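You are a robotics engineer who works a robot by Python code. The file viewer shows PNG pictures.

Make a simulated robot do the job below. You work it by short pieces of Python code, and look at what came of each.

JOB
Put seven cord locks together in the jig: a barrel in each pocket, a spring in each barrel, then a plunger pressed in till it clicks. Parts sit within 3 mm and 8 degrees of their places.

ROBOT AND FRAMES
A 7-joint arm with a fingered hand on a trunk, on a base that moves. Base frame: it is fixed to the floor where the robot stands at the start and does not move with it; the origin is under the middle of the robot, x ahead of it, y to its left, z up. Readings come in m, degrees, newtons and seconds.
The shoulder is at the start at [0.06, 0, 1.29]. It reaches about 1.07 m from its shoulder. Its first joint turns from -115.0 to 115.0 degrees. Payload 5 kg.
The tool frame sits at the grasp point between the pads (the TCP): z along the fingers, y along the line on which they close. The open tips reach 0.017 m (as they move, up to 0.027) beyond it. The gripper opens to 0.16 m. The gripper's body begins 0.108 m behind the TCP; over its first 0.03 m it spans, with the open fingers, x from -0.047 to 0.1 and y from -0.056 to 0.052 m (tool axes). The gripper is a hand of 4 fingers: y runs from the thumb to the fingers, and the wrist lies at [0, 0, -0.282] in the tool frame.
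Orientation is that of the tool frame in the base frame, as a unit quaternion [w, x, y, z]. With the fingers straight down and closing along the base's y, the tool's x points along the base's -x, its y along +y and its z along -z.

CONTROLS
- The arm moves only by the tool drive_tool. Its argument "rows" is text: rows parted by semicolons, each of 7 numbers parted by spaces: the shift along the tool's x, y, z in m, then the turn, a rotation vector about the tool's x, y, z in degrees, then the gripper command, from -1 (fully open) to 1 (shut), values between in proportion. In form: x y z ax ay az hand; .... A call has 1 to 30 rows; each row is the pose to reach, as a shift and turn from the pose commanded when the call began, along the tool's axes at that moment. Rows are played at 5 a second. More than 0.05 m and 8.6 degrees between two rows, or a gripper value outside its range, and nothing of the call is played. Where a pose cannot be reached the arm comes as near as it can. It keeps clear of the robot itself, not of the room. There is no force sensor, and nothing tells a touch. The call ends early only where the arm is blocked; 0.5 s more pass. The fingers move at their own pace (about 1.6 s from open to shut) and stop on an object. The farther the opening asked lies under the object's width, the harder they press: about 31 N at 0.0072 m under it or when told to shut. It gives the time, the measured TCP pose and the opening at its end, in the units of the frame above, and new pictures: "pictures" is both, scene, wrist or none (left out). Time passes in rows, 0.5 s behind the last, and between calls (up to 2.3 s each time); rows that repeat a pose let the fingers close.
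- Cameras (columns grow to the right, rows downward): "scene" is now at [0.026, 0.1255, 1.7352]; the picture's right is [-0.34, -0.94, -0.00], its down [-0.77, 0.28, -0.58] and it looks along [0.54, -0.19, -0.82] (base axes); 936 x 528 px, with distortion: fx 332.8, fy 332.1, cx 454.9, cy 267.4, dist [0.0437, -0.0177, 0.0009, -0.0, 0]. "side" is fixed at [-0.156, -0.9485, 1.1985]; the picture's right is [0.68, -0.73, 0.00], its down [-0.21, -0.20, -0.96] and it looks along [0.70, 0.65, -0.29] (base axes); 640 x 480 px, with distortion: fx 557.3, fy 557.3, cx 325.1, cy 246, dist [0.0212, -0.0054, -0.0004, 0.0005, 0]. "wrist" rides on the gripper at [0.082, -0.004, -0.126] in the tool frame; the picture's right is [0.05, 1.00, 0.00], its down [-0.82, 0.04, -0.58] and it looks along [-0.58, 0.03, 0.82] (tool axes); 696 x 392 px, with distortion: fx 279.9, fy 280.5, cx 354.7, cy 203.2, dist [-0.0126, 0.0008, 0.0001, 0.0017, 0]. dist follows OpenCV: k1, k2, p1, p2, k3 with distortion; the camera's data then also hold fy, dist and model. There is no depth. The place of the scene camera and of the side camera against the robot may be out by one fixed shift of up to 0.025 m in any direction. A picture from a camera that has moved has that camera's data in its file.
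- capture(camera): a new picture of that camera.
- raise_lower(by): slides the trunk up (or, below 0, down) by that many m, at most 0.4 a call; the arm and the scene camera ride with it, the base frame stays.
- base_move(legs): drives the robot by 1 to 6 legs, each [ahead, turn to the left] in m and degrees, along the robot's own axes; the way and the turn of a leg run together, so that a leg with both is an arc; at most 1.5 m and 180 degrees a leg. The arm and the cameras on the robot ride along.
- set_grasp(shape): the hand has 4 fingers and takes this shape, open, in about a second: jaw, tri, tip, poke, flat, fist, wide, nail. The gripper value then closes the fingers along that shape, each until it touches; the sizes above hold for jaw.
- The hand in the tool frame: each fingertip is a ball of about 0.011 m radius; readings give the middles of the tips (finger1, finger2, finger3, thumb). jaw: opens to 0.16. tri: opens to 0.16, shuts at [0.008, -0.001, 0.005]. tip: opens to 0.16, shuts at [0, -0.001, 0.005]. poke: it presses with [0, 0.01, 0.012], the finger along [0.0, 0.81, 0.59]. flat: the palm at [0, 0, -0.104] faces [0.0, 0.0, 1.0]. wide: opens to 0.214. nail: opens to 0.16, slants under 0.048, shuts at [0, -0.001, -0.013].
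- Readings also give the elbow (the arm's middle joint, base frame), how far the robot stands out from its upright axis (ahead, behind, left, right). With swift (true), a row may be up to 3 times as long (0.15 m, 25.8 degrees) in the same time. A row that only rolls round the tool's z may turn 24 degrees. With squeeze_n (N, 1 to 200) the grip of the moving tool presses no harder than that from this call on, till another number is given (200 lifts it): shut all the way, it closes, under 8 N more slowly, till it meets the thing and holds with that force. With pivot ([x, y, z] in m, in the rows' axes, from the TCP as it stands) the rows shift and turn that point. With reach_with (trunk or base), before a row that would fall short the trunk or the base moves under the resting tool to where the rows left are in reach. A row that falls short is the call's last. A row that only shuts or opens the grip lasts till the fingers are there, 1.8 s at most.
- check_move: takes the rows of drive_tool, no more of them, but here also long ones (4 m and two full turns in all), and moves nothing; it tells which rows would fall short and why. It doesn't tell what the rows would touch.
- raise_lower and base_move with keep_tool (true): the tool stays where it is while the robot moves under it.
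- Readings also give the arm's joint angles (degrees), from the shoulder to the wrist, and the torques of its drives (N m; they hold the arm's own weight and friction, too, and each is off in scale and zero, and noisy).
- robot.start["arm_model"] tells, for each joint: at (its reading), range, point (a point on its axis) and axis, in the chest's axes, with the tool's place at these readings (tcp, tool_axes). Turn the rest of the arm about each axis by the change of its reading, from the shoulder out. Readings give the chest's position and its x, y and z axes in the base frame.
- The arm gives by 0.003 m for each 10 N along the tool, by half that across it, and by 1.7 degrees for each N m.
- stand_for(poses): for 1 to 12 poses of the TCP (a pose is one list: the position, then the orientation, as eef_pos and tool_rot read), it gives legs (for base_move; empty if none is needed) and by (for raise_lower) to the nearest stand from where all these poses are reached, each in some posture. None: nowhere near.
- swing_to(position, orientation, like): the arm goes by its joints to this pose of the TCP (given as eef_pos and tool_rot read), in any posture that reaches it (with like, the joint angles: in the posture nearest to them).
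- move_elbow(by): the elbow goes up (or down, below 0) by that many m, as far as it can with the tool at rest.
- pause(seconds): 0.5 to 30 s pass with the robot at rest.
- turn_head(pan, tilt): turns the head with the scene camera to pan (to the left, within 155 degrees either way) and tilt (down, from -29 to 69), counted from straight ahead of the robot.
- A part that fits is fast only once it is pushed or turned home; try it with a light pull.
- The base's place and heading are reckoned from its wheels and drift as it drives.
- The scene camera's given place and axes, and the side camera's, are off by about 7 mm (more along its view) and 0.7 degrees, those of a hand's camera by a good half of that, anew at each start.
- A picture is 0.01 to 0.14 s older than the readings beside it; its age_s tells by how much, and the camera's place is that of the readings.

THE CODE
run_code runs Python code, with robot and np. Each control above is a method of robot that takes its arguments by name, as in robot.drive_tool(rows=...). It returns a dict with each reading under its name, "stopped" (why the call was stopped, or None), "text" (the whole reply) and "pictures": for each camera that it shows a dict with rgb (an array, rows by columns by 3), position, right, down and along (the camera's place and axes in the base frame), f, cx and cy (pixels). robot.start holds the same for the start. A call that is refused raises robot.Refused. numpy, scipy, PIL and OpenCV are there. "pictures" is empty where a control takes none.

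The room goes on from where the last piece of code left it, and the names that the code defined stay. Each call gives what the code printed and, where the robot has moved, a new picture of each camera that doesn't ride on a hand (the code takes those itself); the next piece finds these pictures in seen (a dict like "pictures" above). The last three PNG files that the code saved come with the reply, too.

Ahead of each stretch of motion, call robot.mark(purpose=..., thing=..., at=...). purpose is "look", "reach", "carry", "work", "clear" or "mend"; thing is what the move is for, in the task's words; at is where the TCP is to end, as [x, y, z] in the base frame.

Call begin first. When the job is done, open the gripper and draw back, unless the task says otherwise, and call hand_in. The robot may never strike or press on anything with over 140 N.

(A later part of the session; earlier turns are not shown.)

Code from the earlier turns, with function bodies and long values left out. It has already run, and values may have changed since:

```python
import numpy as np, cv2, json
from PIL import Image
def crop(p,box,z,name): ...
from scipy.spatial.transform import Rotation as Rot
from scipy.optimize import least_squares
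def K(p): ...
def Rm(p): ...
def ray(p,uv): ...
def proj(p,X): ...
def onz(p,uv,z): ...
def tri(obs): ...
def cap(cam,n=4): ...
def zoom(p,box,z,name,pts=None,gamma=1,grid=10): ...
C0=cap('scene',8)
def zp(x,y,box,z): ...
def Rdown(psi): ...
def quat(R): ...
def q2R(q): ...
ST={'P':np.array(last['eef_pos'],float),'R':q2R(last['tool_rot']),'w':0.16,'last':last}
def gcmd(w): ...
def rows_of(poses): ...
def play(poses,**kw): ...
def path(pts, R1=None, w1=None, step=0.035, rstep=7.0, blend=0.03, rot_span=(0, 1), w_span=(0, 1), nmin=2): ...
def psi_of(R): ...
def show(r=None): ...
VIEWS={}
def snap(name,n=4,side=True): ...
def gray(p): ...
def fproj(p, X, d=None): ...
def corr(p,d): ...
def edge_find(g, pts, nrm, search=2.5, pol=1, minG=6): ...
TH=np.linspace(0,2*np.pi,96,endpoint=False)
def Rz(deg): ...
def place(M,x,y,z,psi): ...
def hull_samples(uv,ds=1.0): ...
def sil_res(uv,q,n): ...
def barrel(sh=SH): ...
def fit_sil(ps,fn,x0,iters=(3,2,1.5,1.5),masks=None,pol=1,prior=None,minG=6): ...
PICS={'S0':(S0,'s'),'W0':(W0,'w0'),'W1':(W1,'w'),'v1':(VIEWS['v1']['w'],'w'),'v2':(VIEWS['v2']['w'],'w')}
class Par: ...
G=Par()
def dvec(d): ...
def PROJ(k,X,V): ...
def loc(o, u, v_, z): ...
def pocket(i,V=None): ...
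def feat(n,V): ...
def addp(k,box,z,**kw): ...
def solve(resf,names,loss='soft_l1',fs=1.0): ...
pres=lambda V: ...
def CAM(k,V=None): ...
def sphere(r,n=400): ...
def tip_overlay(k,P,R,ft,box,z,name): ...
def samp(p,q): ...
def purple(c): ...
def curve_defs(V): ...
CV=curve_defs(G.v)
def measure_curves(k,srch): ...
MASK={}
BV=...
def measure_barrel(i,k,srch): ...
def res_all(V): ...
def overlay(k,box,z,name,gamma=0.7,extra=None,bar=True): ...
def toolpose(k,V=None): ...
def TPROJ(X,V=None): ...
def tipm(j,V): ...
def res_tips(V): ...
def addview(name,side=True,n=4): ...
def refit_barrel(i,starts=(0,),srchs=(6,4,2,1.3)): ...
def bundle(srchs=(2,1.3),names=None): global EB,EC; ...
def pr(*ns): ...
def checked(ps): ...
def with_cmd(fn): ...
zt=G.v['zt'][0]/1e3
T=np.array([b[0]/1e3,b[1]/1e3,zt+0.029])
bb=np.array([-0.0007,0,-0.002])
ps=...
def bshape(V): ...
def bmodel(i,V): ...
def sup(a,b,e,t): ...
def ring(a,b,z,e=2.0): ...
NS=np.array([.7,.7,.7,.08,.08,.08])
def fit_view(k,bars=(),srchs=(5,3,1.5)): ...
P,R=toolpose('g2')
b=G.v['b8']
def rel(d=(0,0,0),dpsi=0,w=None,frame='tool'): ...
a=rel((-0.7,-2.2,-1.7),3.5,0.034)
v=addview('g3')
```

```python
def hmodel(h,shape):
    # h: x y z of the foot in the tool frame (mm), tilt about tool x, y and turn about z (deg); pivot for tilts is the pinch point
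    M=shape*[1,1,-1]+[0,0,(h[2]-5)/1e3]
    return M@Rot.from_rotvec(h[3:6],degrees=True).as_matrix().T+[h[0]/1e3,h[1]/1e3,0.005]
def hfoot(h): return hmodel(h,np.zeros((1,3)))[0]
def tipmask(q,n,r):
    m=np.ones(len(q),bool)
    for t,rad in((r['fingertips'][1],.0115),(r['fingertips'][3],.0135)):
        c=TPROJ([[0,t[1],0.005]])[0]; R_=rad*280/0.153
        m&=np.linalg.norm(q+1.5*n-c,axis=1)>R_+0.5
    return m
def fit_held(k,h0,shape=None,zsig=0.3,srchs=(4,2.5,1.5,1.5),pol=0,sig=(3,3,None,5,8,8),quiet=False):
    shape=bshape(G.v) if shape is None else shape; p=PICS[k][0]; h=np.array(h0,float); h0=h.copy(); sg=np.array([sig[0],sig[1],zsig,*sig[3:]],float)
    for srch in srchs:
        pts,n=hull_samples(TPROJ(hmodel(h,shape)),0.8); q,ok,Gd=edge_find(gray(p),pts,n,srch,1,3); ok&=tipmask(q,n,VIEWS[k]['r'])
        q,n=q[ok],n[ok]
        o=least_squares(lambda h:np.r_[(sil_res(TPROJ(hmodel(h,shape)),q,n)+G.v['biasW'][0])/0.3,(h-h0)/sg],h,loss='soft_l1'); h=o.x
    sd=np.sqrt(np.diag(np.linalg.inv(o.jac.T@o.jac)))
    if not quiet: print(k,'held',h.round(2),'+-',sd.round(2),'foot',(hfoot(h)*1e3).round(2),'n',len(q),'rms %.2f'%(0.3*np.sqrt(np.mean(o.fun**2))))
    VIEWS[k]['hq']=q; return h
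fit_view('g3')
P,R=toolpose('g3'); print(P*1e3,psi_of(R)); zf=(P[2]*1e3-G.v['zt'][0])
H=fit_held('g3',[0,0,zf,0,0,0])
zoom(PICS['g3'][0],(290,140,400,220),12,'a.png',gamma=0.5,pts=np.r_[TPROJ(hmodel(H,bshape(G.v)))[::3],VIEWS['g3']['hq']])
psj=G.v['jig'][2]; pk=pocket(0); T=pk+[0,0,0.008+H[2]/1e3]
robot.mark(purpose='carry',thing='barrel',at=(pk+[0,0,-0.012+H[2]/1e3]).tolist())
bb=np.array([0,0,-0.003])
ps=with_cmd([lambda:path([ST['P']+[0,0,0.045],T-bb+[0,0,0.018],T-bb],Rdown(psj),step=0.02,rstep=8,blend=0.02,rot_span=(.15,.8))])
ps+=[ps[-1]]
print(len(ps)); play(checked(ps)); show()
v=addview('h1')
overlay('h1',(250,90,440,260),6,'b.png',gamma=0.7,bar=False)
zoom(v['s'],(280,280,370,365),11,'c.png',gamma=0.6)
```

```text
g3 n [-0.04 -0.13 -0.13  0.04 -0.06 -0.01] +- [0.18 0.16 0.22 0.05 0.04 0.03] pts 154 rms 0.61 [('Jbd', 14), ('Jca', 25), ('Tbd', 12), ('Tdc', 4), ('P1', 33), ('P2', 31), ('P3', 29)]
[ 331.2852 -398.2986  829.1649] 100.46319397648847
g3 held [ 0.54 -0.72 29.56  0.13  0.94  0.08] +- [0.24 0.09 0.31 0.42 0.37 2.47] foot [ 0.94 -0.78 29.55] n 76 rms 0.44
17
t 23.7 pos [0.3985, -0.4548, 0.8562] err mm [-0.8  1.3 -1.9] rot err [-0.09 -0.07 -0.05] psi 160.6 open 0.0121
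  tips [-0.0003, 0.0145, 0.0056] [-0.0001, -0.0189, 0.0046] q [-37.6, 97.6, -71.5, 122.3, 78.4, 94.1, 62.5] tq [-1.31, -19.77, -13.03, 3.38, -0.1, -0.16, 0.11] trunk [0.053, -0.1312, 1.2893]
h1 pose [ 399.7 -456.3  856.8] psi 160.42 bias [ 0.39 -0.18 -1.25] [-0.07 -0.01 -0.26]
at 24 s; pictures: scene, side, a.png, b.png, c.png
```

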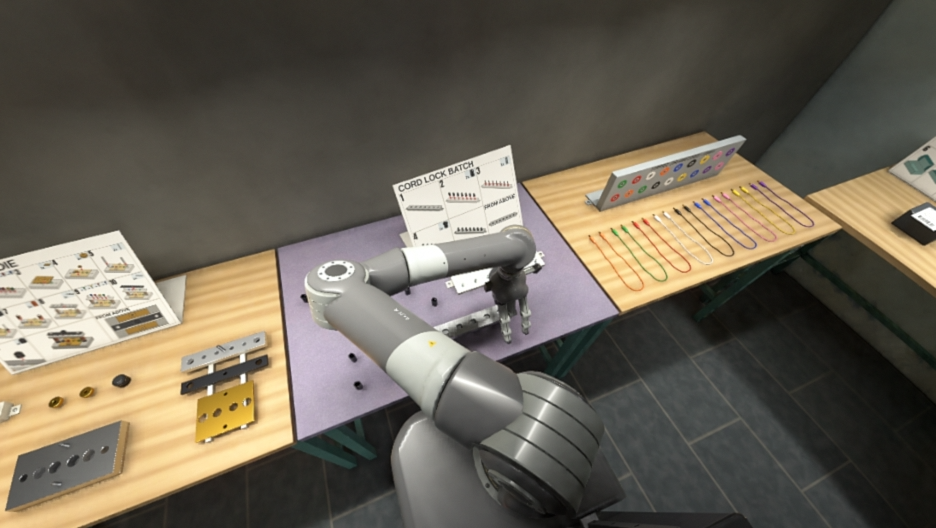

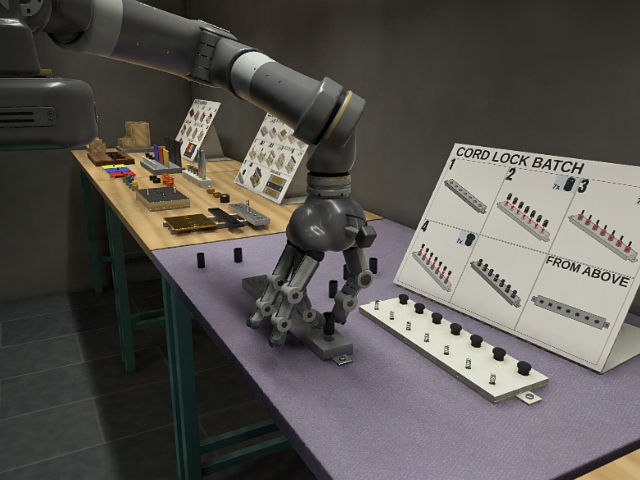

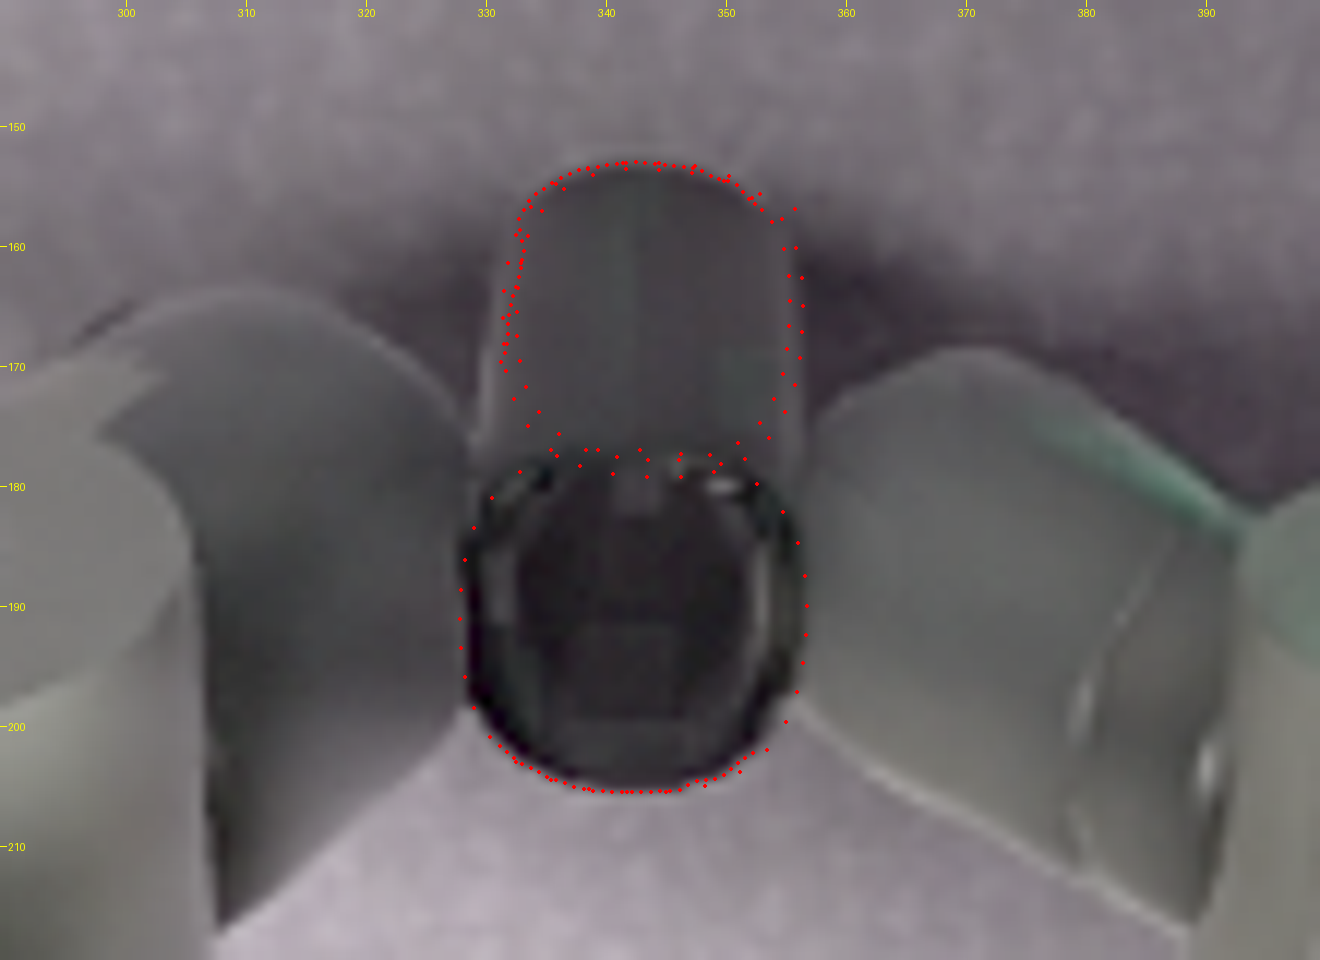

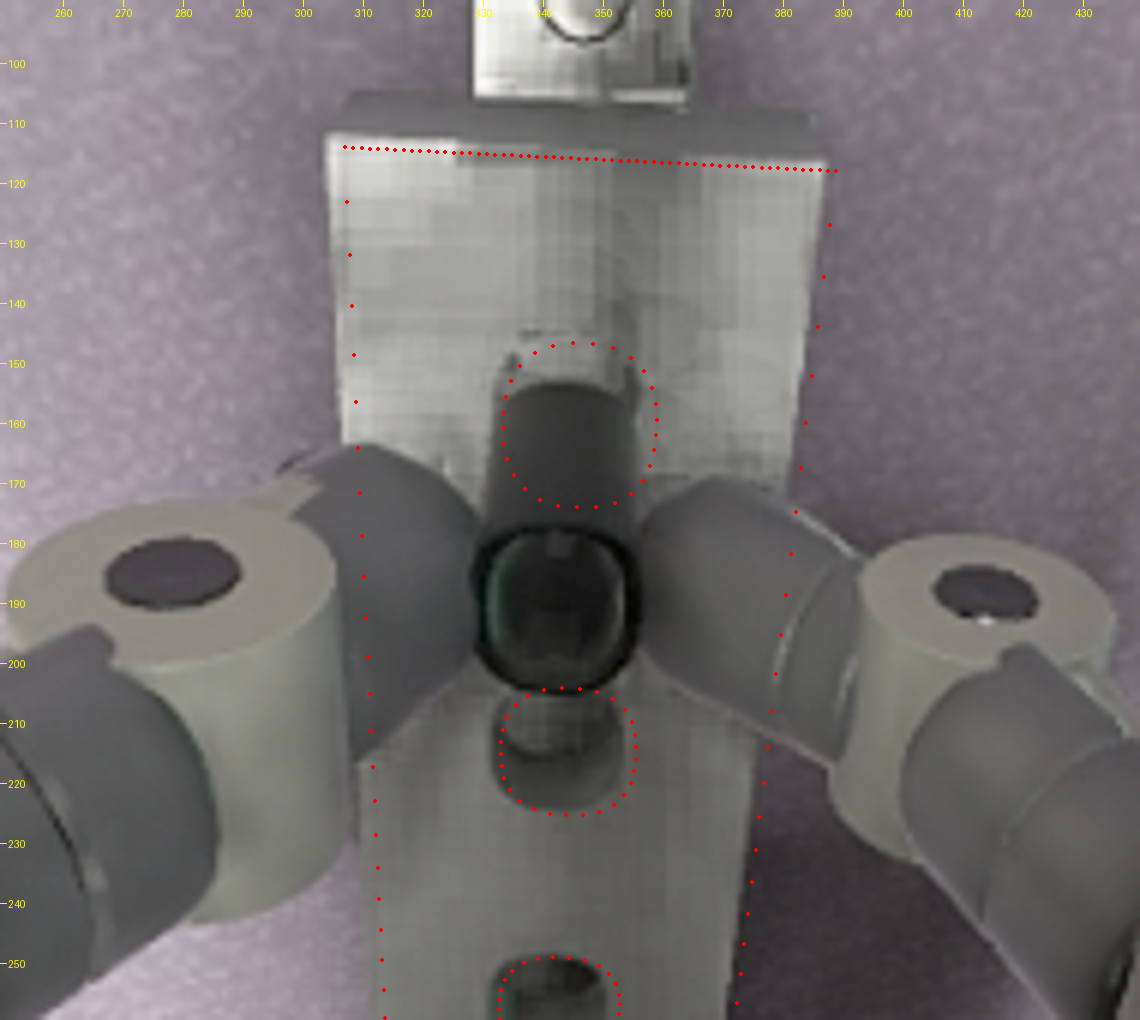

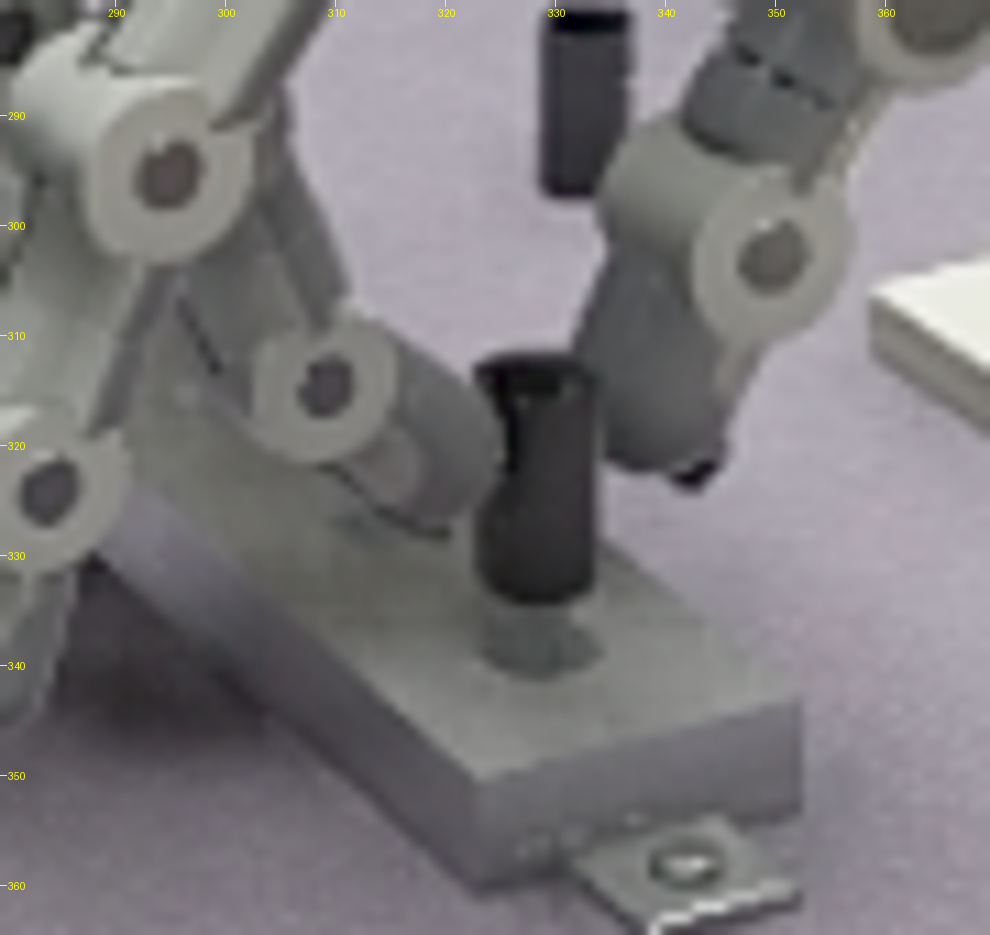

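```python
def polymask(polys):
    m=np.ones((392,696),np.uint8)
    for P_ in polys: cv2.fillPoly(m,[np.array(P_,np.int32)],0)
    return m
def mk(m): return lambda q: m[np.clip(q[:,1].round().astype(int),0,391),np.clip(q[:,0].round().astype(int),0,695)]>0
def measure_curves(k,srch):
    p,kind=PICS[k];out=[];V=G.v;c=CAM(k)
    for n,fn in CV.items():
        if n in SKIP.get(k,()): continue
        tt=np.linspace(0,1,200); X=fn(V,tt); vis=((X-c['position'])@c['along'])>0.5*np.linalg.norm(X-c['position'],axis=1)
        if vis.sum()<5: continue
        uv=PROJ(k,X,V); dl=np.linalg.norm(np.diff(uv,axis=0),axis=1)*(vis[1:]&vis[:-1])+1e-6; L=np.r_[0,np.cumsum(dl)]
        N=int(np.clip(L[-1]/(2 if n[0]=='P' else 4),6,100)); t=np.interp((np.arange(N)+.5)/N*L[-1],L,tt)
        if n[0]!='P': t=t[(t>0.02)&(t<0.98)]
        if len(t)<3: continue
        pts=PROJ(k,fn(V,t),V); tg=PROJ(k,fn(V,t+1e-3),V)-pts; tg/=np.linalg.norm(tg,axis=1)[:,None]; nr=np.c_[tg[:,1],-tg[:,0]]
        X=fn(V,t); cen=pocket(int(n[1]),V) if n[0]=='P' else loc(V['jig' if n[0]=='J' else 'tray'],0,0,X[0,2]*1e3)
        inw=PROJ(k,X+(cen-X)*0.01,V)-pts; nr*=np.sign((nr*inw).sum(1))[:,None]
        if n[0]=='P': nr=-nr
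        q,ok,Gd=edge_find(gray(p),pts,nr,srch,1 if (kind!='s' or n[0]!='J') else 0,4)
        ci,co=samp(p,q+2*nr),samp(p,q-2*nr); masked=k in MASK
        ok&=(ci.mean(1)>(75 if kind=='s' else 45 if masked else 95))&(purple(ci)<0.02)
        if n[0]=='P': ok&=(co.mean(1)>(10 if masked else 25))&(co.mean(1)<0.8*ci.mean(1))&(purple(co)<0.02)
        elif not(masked and n in('Jab','Tab')): ok&=purple(co)>0.04
        if masked: ok&=MASK[k](q)
        if ok.sum()>2: out.append((k,n,t[ok],q[ok],nr[ok]))
    return out
SKIP={}
HM=polymask([[(60,392),(100,392),(125,262),(122,232),(150,203),(205,200),(228,196),(243,170),(295,162),(326,160),(328,148),(358,148),(360,164),(398,172),(438,180),(450,215),(510,222),(560,180),(585,135),(640,135),(660,215),(640,392),(428,392),(428,275),(378,218),(358,207),(328,207),(313,220),(312,246),(268,275),(250,290),(245,392)],[(230,392),(250,372),(300,362),(380,366),(440,380),(440,392)]])
MASK['h1']=mk(HM); SKIP['h1']=('P0',)
fit_view('h1')
E=measure_curves('h1',1.5)
im=PICS['h1'][0]['rgb'].copy(); im[...,2]=np.where(HM>0,im[...,2],im[...,2]//2+60)
zoom(im,(0,0,696,392),2.2,'a.png',pts=np.concatenate([e[3] for e in E]),gamma=0.7,grid=20)
H1=fit_held('h1',H)
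def foot_vs(k,h,target):
    P,R=toolpose(k); F=P+R@hfoot(h); d=Rdown(G.v['jig'][2]).T@(F-target)*1e3
    Rb=R@Rot.from_rotvec(h[3:6],degrees=True).as_matrix()
    ax=Rdown(G.v['jig'][2]).T@Rb[:,2]
    print(k,'tool',(P*1e3).round(2),'foot-target in tool axes',d.round(2),'part psi-jig %.1f'%(psi_of(Rb)-G.v['jig'][2]),'lean (foot toward x,y) deg',np.degrees(ax[:2]).round(1),'cmd bias',((P-VIEWS[k]['cmdP'])*1e3).round(2)); return d
d=foot_vs('h1',H1,pocket(0))
```

```text
h1 n [ 1.21  0.47  1.15 -0.03  0.08 -0.08] +- [0.12 0.15 0.11 0.04 0.03 0.02] pts 159 rms 0.70 [('Jab', 18), ('Jbd', 9), ('Jca', 28), ('Tbd', 26), ('Tdc', 5), ('P1', 24), ('P2', 30), ('P3', 13)]
h1 held [ 0.48 -0.97 29.58  0.23  1.54 -1.22] +- [0.23 0.06 0.29 0.21 0.33 1.9 ] foot [ 1.14 -1.08 29.57] n 94 rms 0.32
h1 tool [ 398.63 -454.82  856.18] foot-target in tool axes [ 0.16 -0.04 -9.11] part psi-jig 1.1 lean (foot toward x,y) deg [ 1.6 -0.3] cmd bias [-0.65  1.28 -1.88]
at 24 s; pictures: a.png
```

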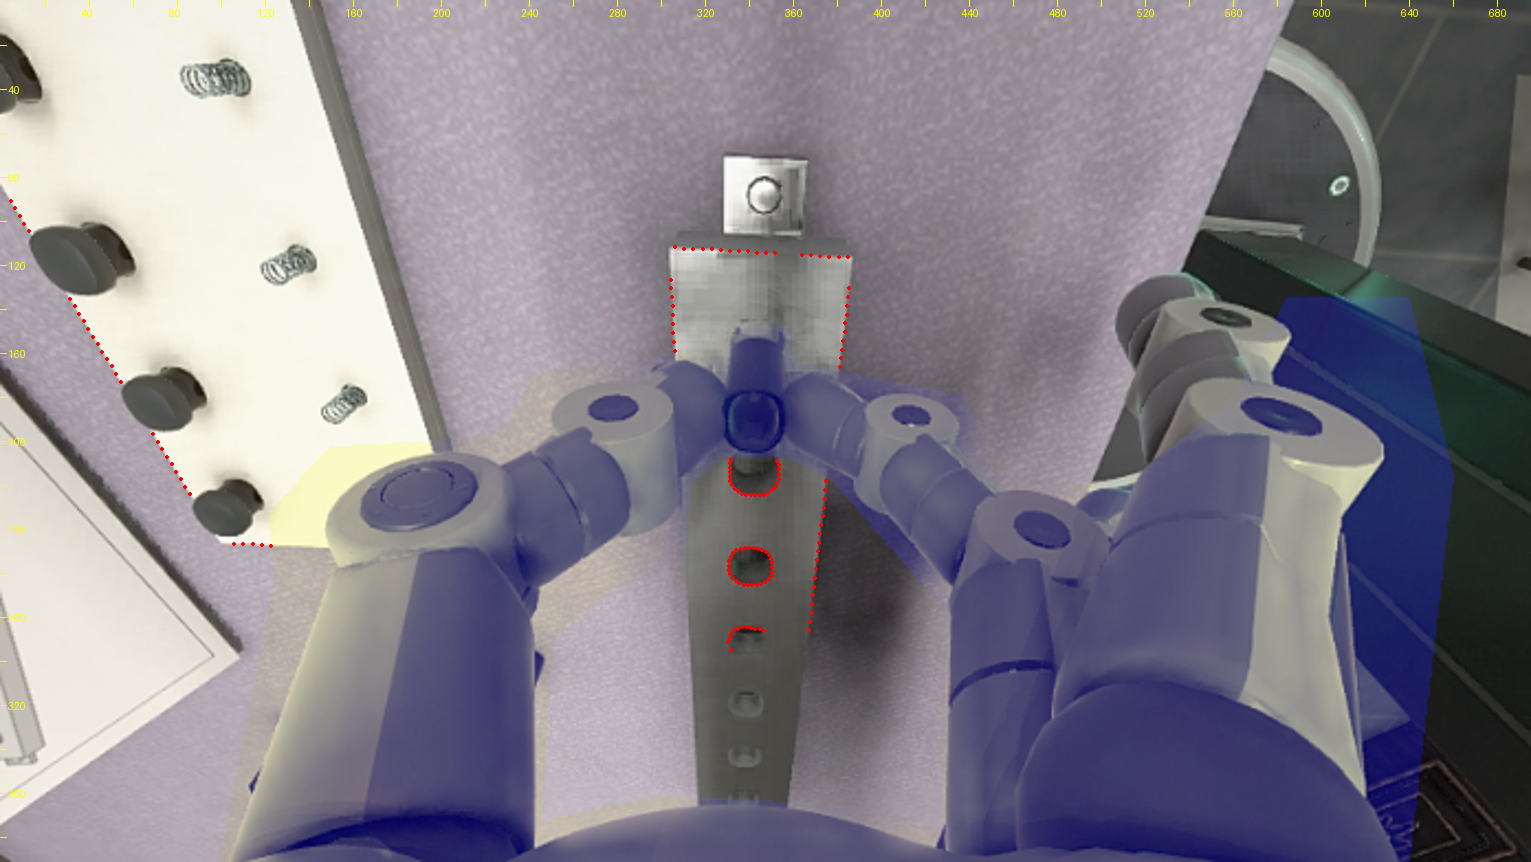

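```python
robot.mark(purpose='carry',thing='barrel',at=(pocket(0)+[0,0,0.0185]).tolist())
ps=path([rel((-0.3,0,12.5))[0]],step=0.0045); print(len(ps)); play(ps); show()
v=addview('h2'); MASK['h2']=mk(HM); SKIP['h2']=('P0',)
fit_view('h2'); H2=fit_held('h2',H1); d=foot_vs('h2',H2,pocket(0))
overlay('h2',(290,110,400,240),8,'a.png',gamma=0.7,bar=False,extra=None)
zoom(v['s'],(290,295,360,365),12,'c.png',gamma=0.6)
```

```text
4
t 24.8 pos [0.3994, -0.4567, 0.8438] err mm [ 0.  -0.9 -1.8] rot err [-0.09 -0.07 -0.05] psi 160.6 open 0.0121
  tips [-0.0003, 0.0145, 0.0056] [-0.0001, -0.0189, 0.0046] q [-37.5, 98.7, -70.4, 121.4, 80.0, 93.5, 63.1] tq [-0.7, -20.29, -12.81, 4.6, -0.02, -0.14, 0.06] trunk [0.053, -0.1313, 1.2893]
h2 pose [ 400.3 -455.5  843.8] psi 160.57 bias [ 0.95  0.31 -1.8 ] [-0.11 -0.03 -0.11]
h2 n [ 1.12  0.32 -0.13 -0.03  0.03  0.08] +- [0.11 0.14 0.11 0.04 0.03 0.02] pts 158 rms 0.53 [('Jab', 21), ('Jbd', 7), ('Jca', 23), ('Tbd', 21), ('Tdc', 8), ('P1', 35), ('P2', 29), ('P3', 8)]
h2 held [ 1.21 -1.31 28.57 -2.86 -0.02 -4.7 ] +- [1.05 0.18 1.47 0.44 1.15 2.44] foot [ 1.25 -0.13 28.54] n 93 rms 0.41
h2 tool [ 399.25 -454.93  844.09] foot-target in tool axes [0.19 0.29 1.95] part psi-jig 4.5 lean (foot toward x,y) deg [0.2 2.9] cmd bias [-0.13  0.89 -1.47]
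at 25 s; pictures: scene, side, a.png, c.png
```

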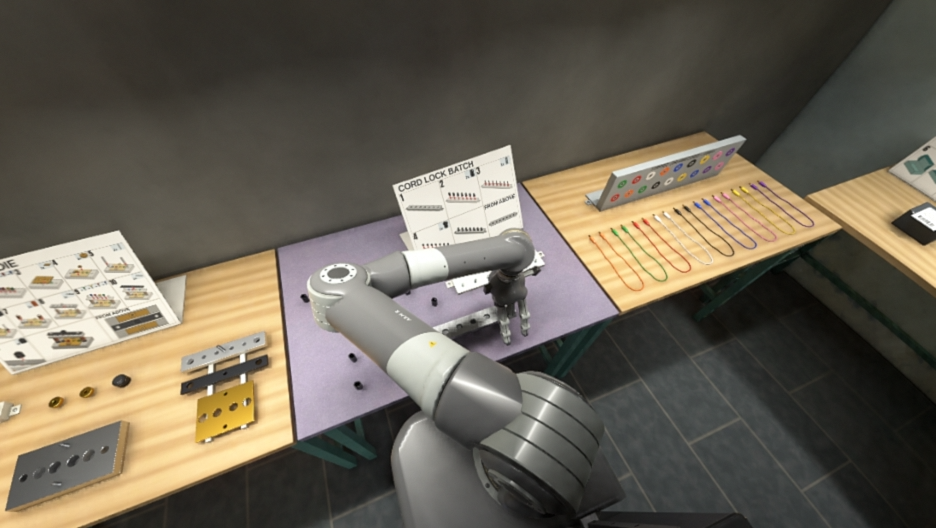

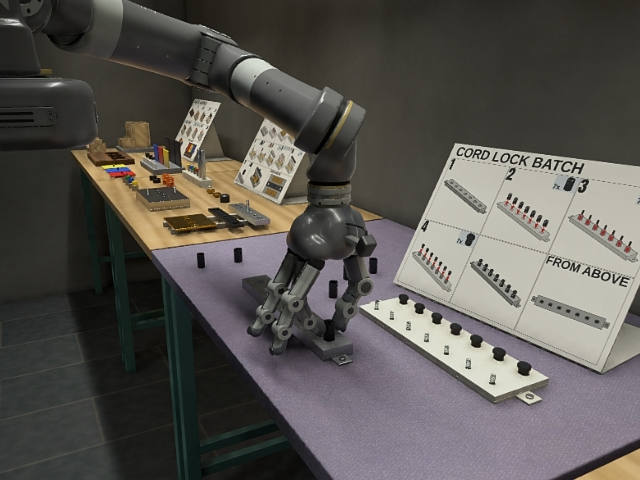

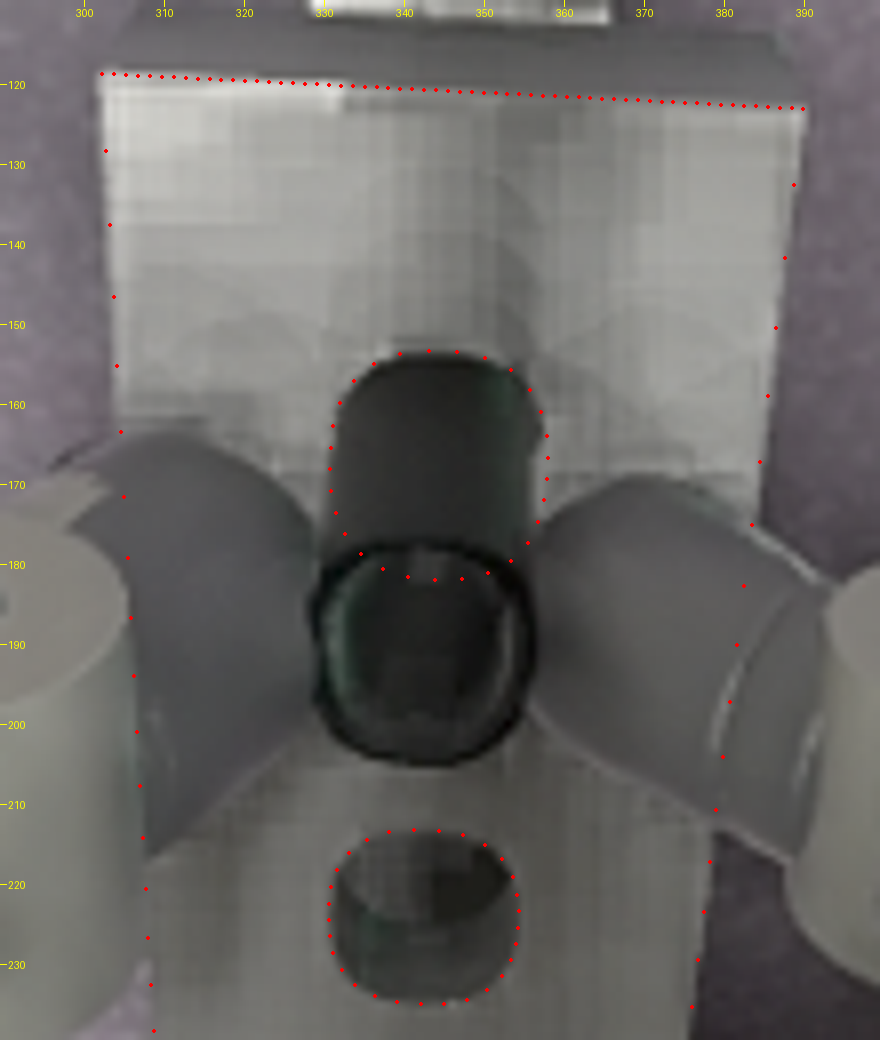

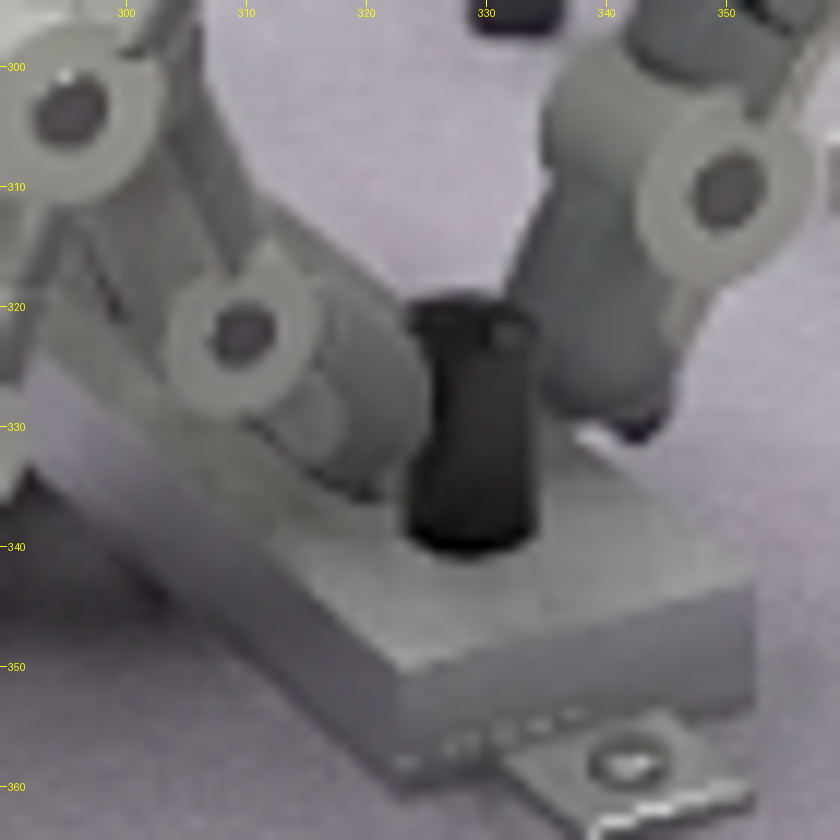

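```python
ps=path([rel((0,0,8.0))[0]],step=0.0045); play(ps); show()
v=addview('h3'); MASK['h3']=mk(HM); SKIP['h3']=('P0',)
fit_view('h3'); d=foot_vs('h3',H1,pocket(0))
a=overlay('h3',(290,110,400,240),6,None,gamma=0.7,bar=False,extra=None); b=zoom(v['s'],(290,295,360,360),12,None,gamma=0.6)
def side_by_side(ims,name):
    W_=sum(i.width for i in ims);H_=max(i.height for i in ims);o=Image.new('RGB',(W_,H_));x=0
    for i in ims: o.paste(i,(x,0));x+=i.width
    o.save(name)
side_by_side([a,b],'a.png')
cS=CAM('S0');zt=G.v['zt'][0]/1e3
print('card foot L',onz(cS,(393.5,283.5),zt),onz(CAM('v2'),(326,345),zt),'foot R',onz(cS,(602,373),zt))
print(tri([(cS,(455,143)),(C0,(516.5,153))]))
zoom(seen['scene'],(380,135,540,300),7,'b.png',gamma=0.8)
```

```text
t 25.5 pos [0.3977, -0.4558, 0.8374] err mm [-1.7  0.  -0.2] rot err [-0.09 -0.07 -0.05] psi 160.6 open 0.0121
  tips [-0.0003, 0.0145, 0.0056] [-0.0001, -0.0189, 0.0046] q [-37.3, 99.4, -69.8, 120.9, 81.1, 93.1, 63.3] tq [-1.23, -18.65, -11.5, 3.43, -0.18, -0.32, 0.11] trunk [0.0528, -0.1308, 1.2894]
h3 pose [ 398.6 -455.6  836.4] psi 160.71 bias [-0.81  0.23 -1.2 ] [-0.17 -0.    0.03]
h3 n [-0.21  0.2  -0.09 -0.1  -0.06  0.14] +- [0.11 0.13 0.11 0.04 0.03 0.02] pts 160 rms 0.71 [('Jab', 22), ('Jbd', 6), ('Jca', 23), ('Tbd', 22), ('Tdc', 9), ('P1', 37), ('P2', 28), ('P3', 7)]
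h3 tool [ 399.01 -455.37  836.7 ] foot-target in tool axes [ 0.56 -0.6  10.37] part psi-jig 1.1 lean (foot toward x,y) deg [ 1.6 -0.3] cmd bias [-0.37  0.45 -0.86]
card foot L [ 0.6893 -0.3689  0.7997] [ 0.6899 -0.3685  0.7997] foot R [ 0.6041 -0.7798  0.7997]
(array([ 0.8476, -0.3881,  1.0559]), [array([-2.2,  2.7]), array([ 0.8, -2. ])])
at 26 s; pictures: scene, side, a.png, b.png
```

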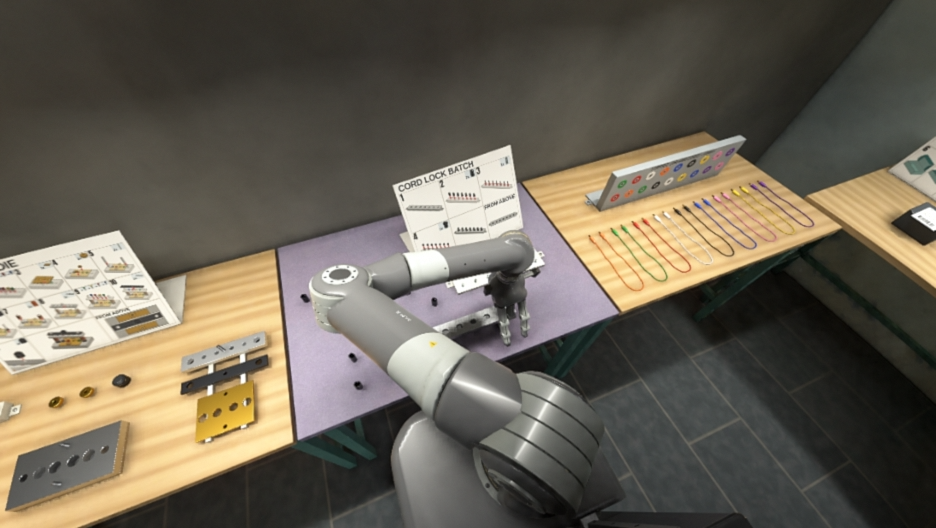

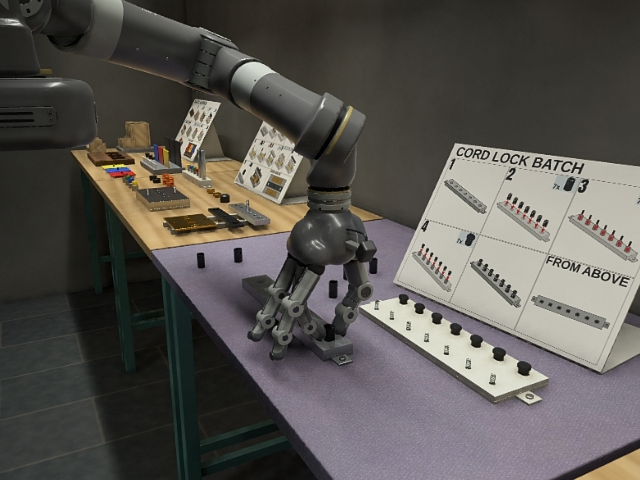

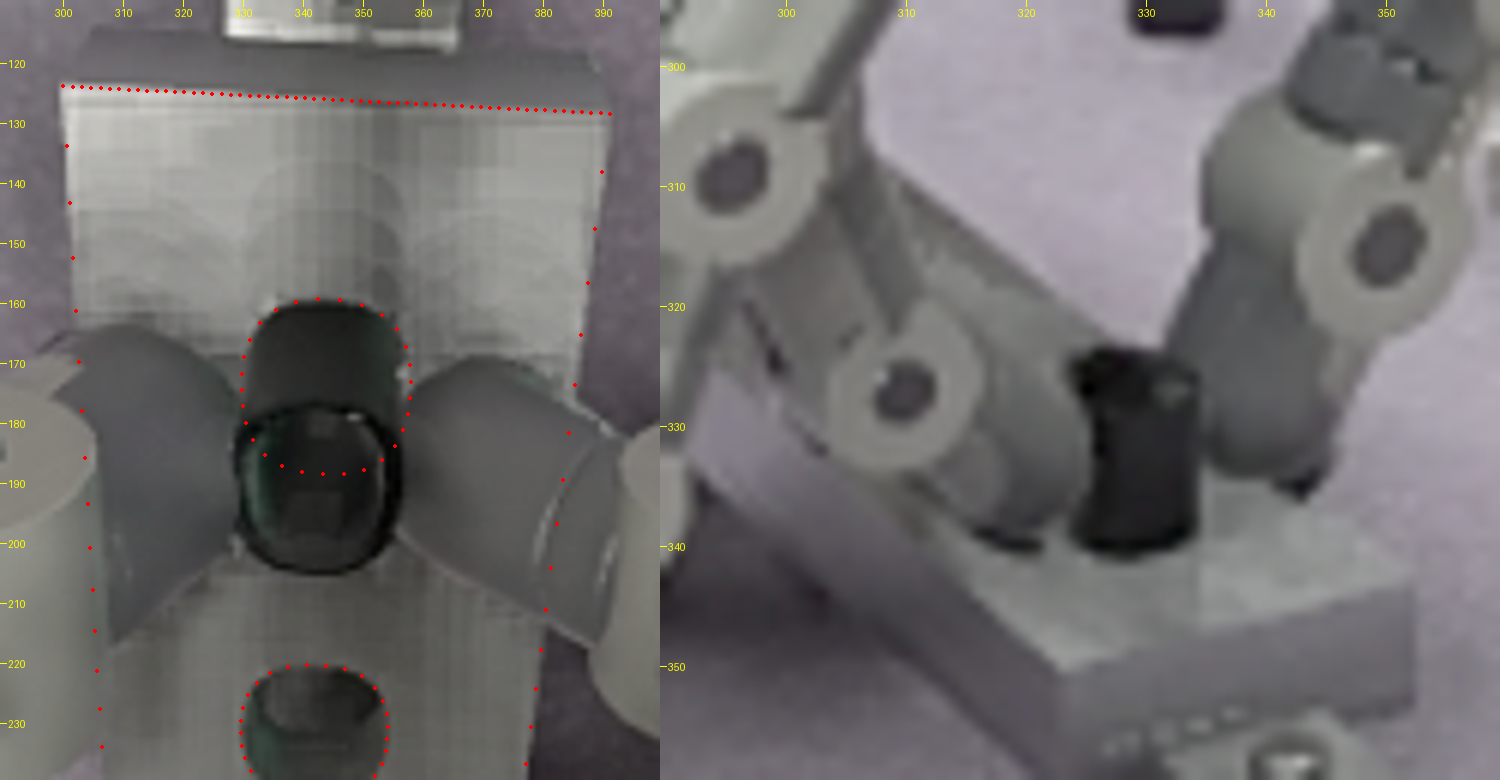

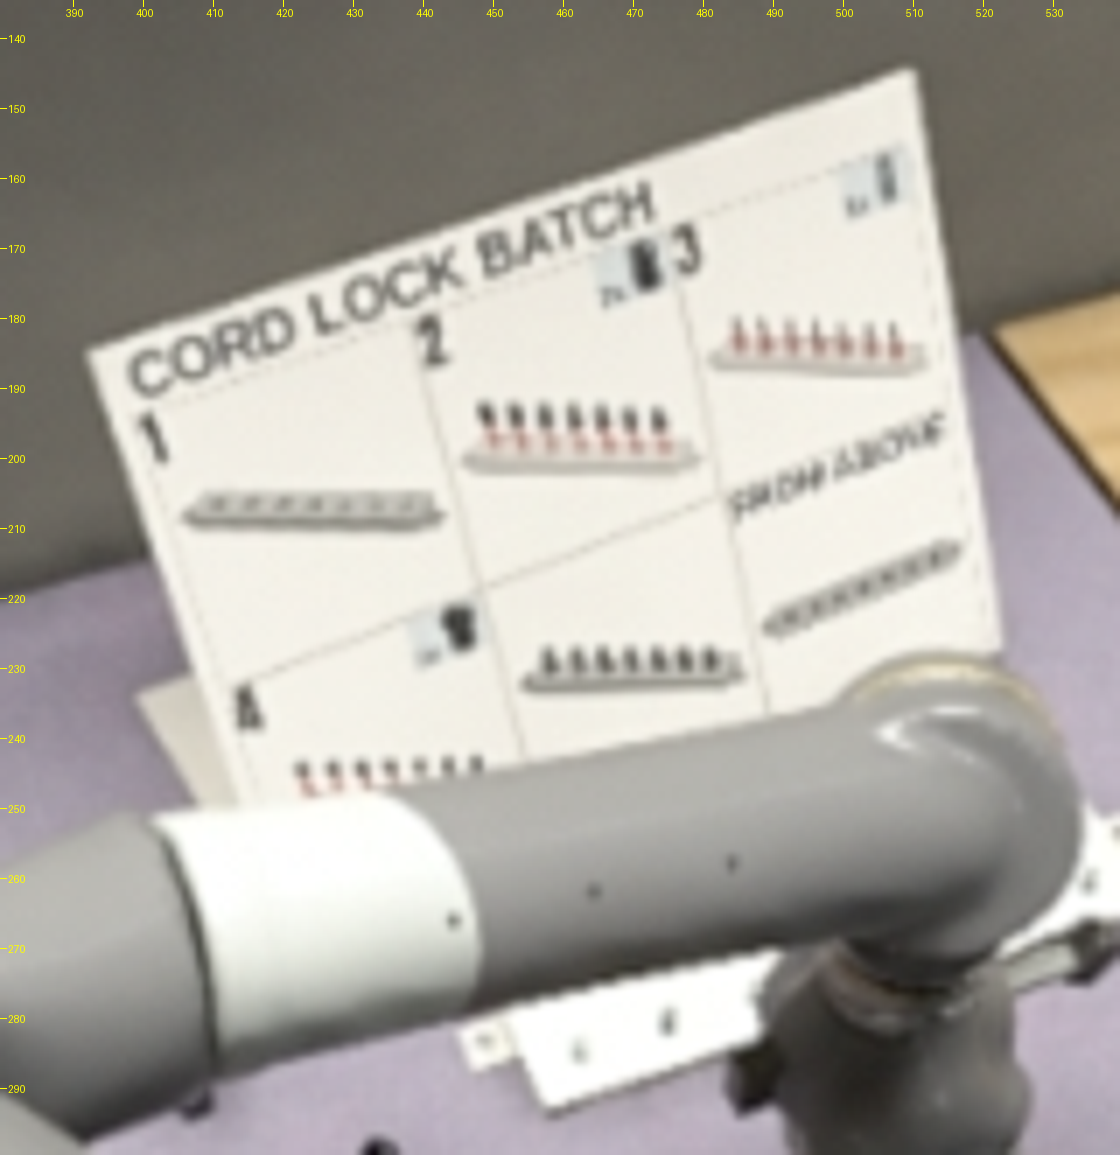

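```python
BB=np.array([0,0,-0.0018])
def release(w=0.032):
    return [(ST['P'].copy(),ST['R'],w)]
def to_barrel(i,psi,w=0.05,lift=0.045,rel_first=True,zg=0.030,via=None):
    b=G.v['b%d'%i]; zt=G.v['zt'][0]/1e3; T=np.array([b[0]/1e3,b[1]/1e3,zt+zg])
    if rel_first:
        robot.mark(purpose='clear',thing='barrel',at=(ST['P']+[0,0,0.03]).tolist())
        play(with_cmd([lambda:release(),lambda:path([ST['P']+[0,0,0.028]],step=0.016)]))
    robot.mark(purpose='reach',thing='barrel',at=T.tolist())
    top=max(ST['P'][2],T[2]+lift)+0.008
    ps=with_cmd([lambda:path([np.r_[ST['P'][:2],top]]+(via or [])+[np.r_[T[:2],top],T-BB+[0,0,0.028]],Rdown(psi),w,step=0.04,rstep=8,blend=0.03,rot_span=(0.05,.9),w_span=(0,0.4)),
                 lambda:path([T-BB],step=0.012)])
    ps+=[ps[-1]]; print('rows',len(ps)); play(checked(ps)); show()
to_barrel(2,121.4)
v=addview('g4')
overlay('g4',(250,130,430,240),7,'a.png',gamma=0.6)
zoom(v['w'],(0,0,696,392),2,'b.png',grid=20,gamma=0.8)
zoom(v['s'],(280,240,400,360),9,'c.png',gamma=0.6)
```

```text
rows 13
t 30.2 pos [0.5572, -0.3253, 0.8297] err mm [-1.  -0.1 -1.8] rot err [0.08 0.14 0.29] psi 121.7 open 0.0489
  tips [0.0003, 0.0342, 0.0066] [0.0001, -0.0381, 0.0037] q [-57.5, 102.8, -73.7, 109.7, 79.0, 95.1, 132.9] tq [-1.29, -23.34, -13.64, 3.9, -0.06, -0.06, 0.05] trunk [0.051, -0.1309, 1.2937]
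g4 pose [ 556.7 -324.6  831.3] psi 121.72 bias [-1.51  0.65 -0.22] [0.1  0.1  0.32]
at 30 s; pictures: scene, side, a.png, b.png, c.png
```

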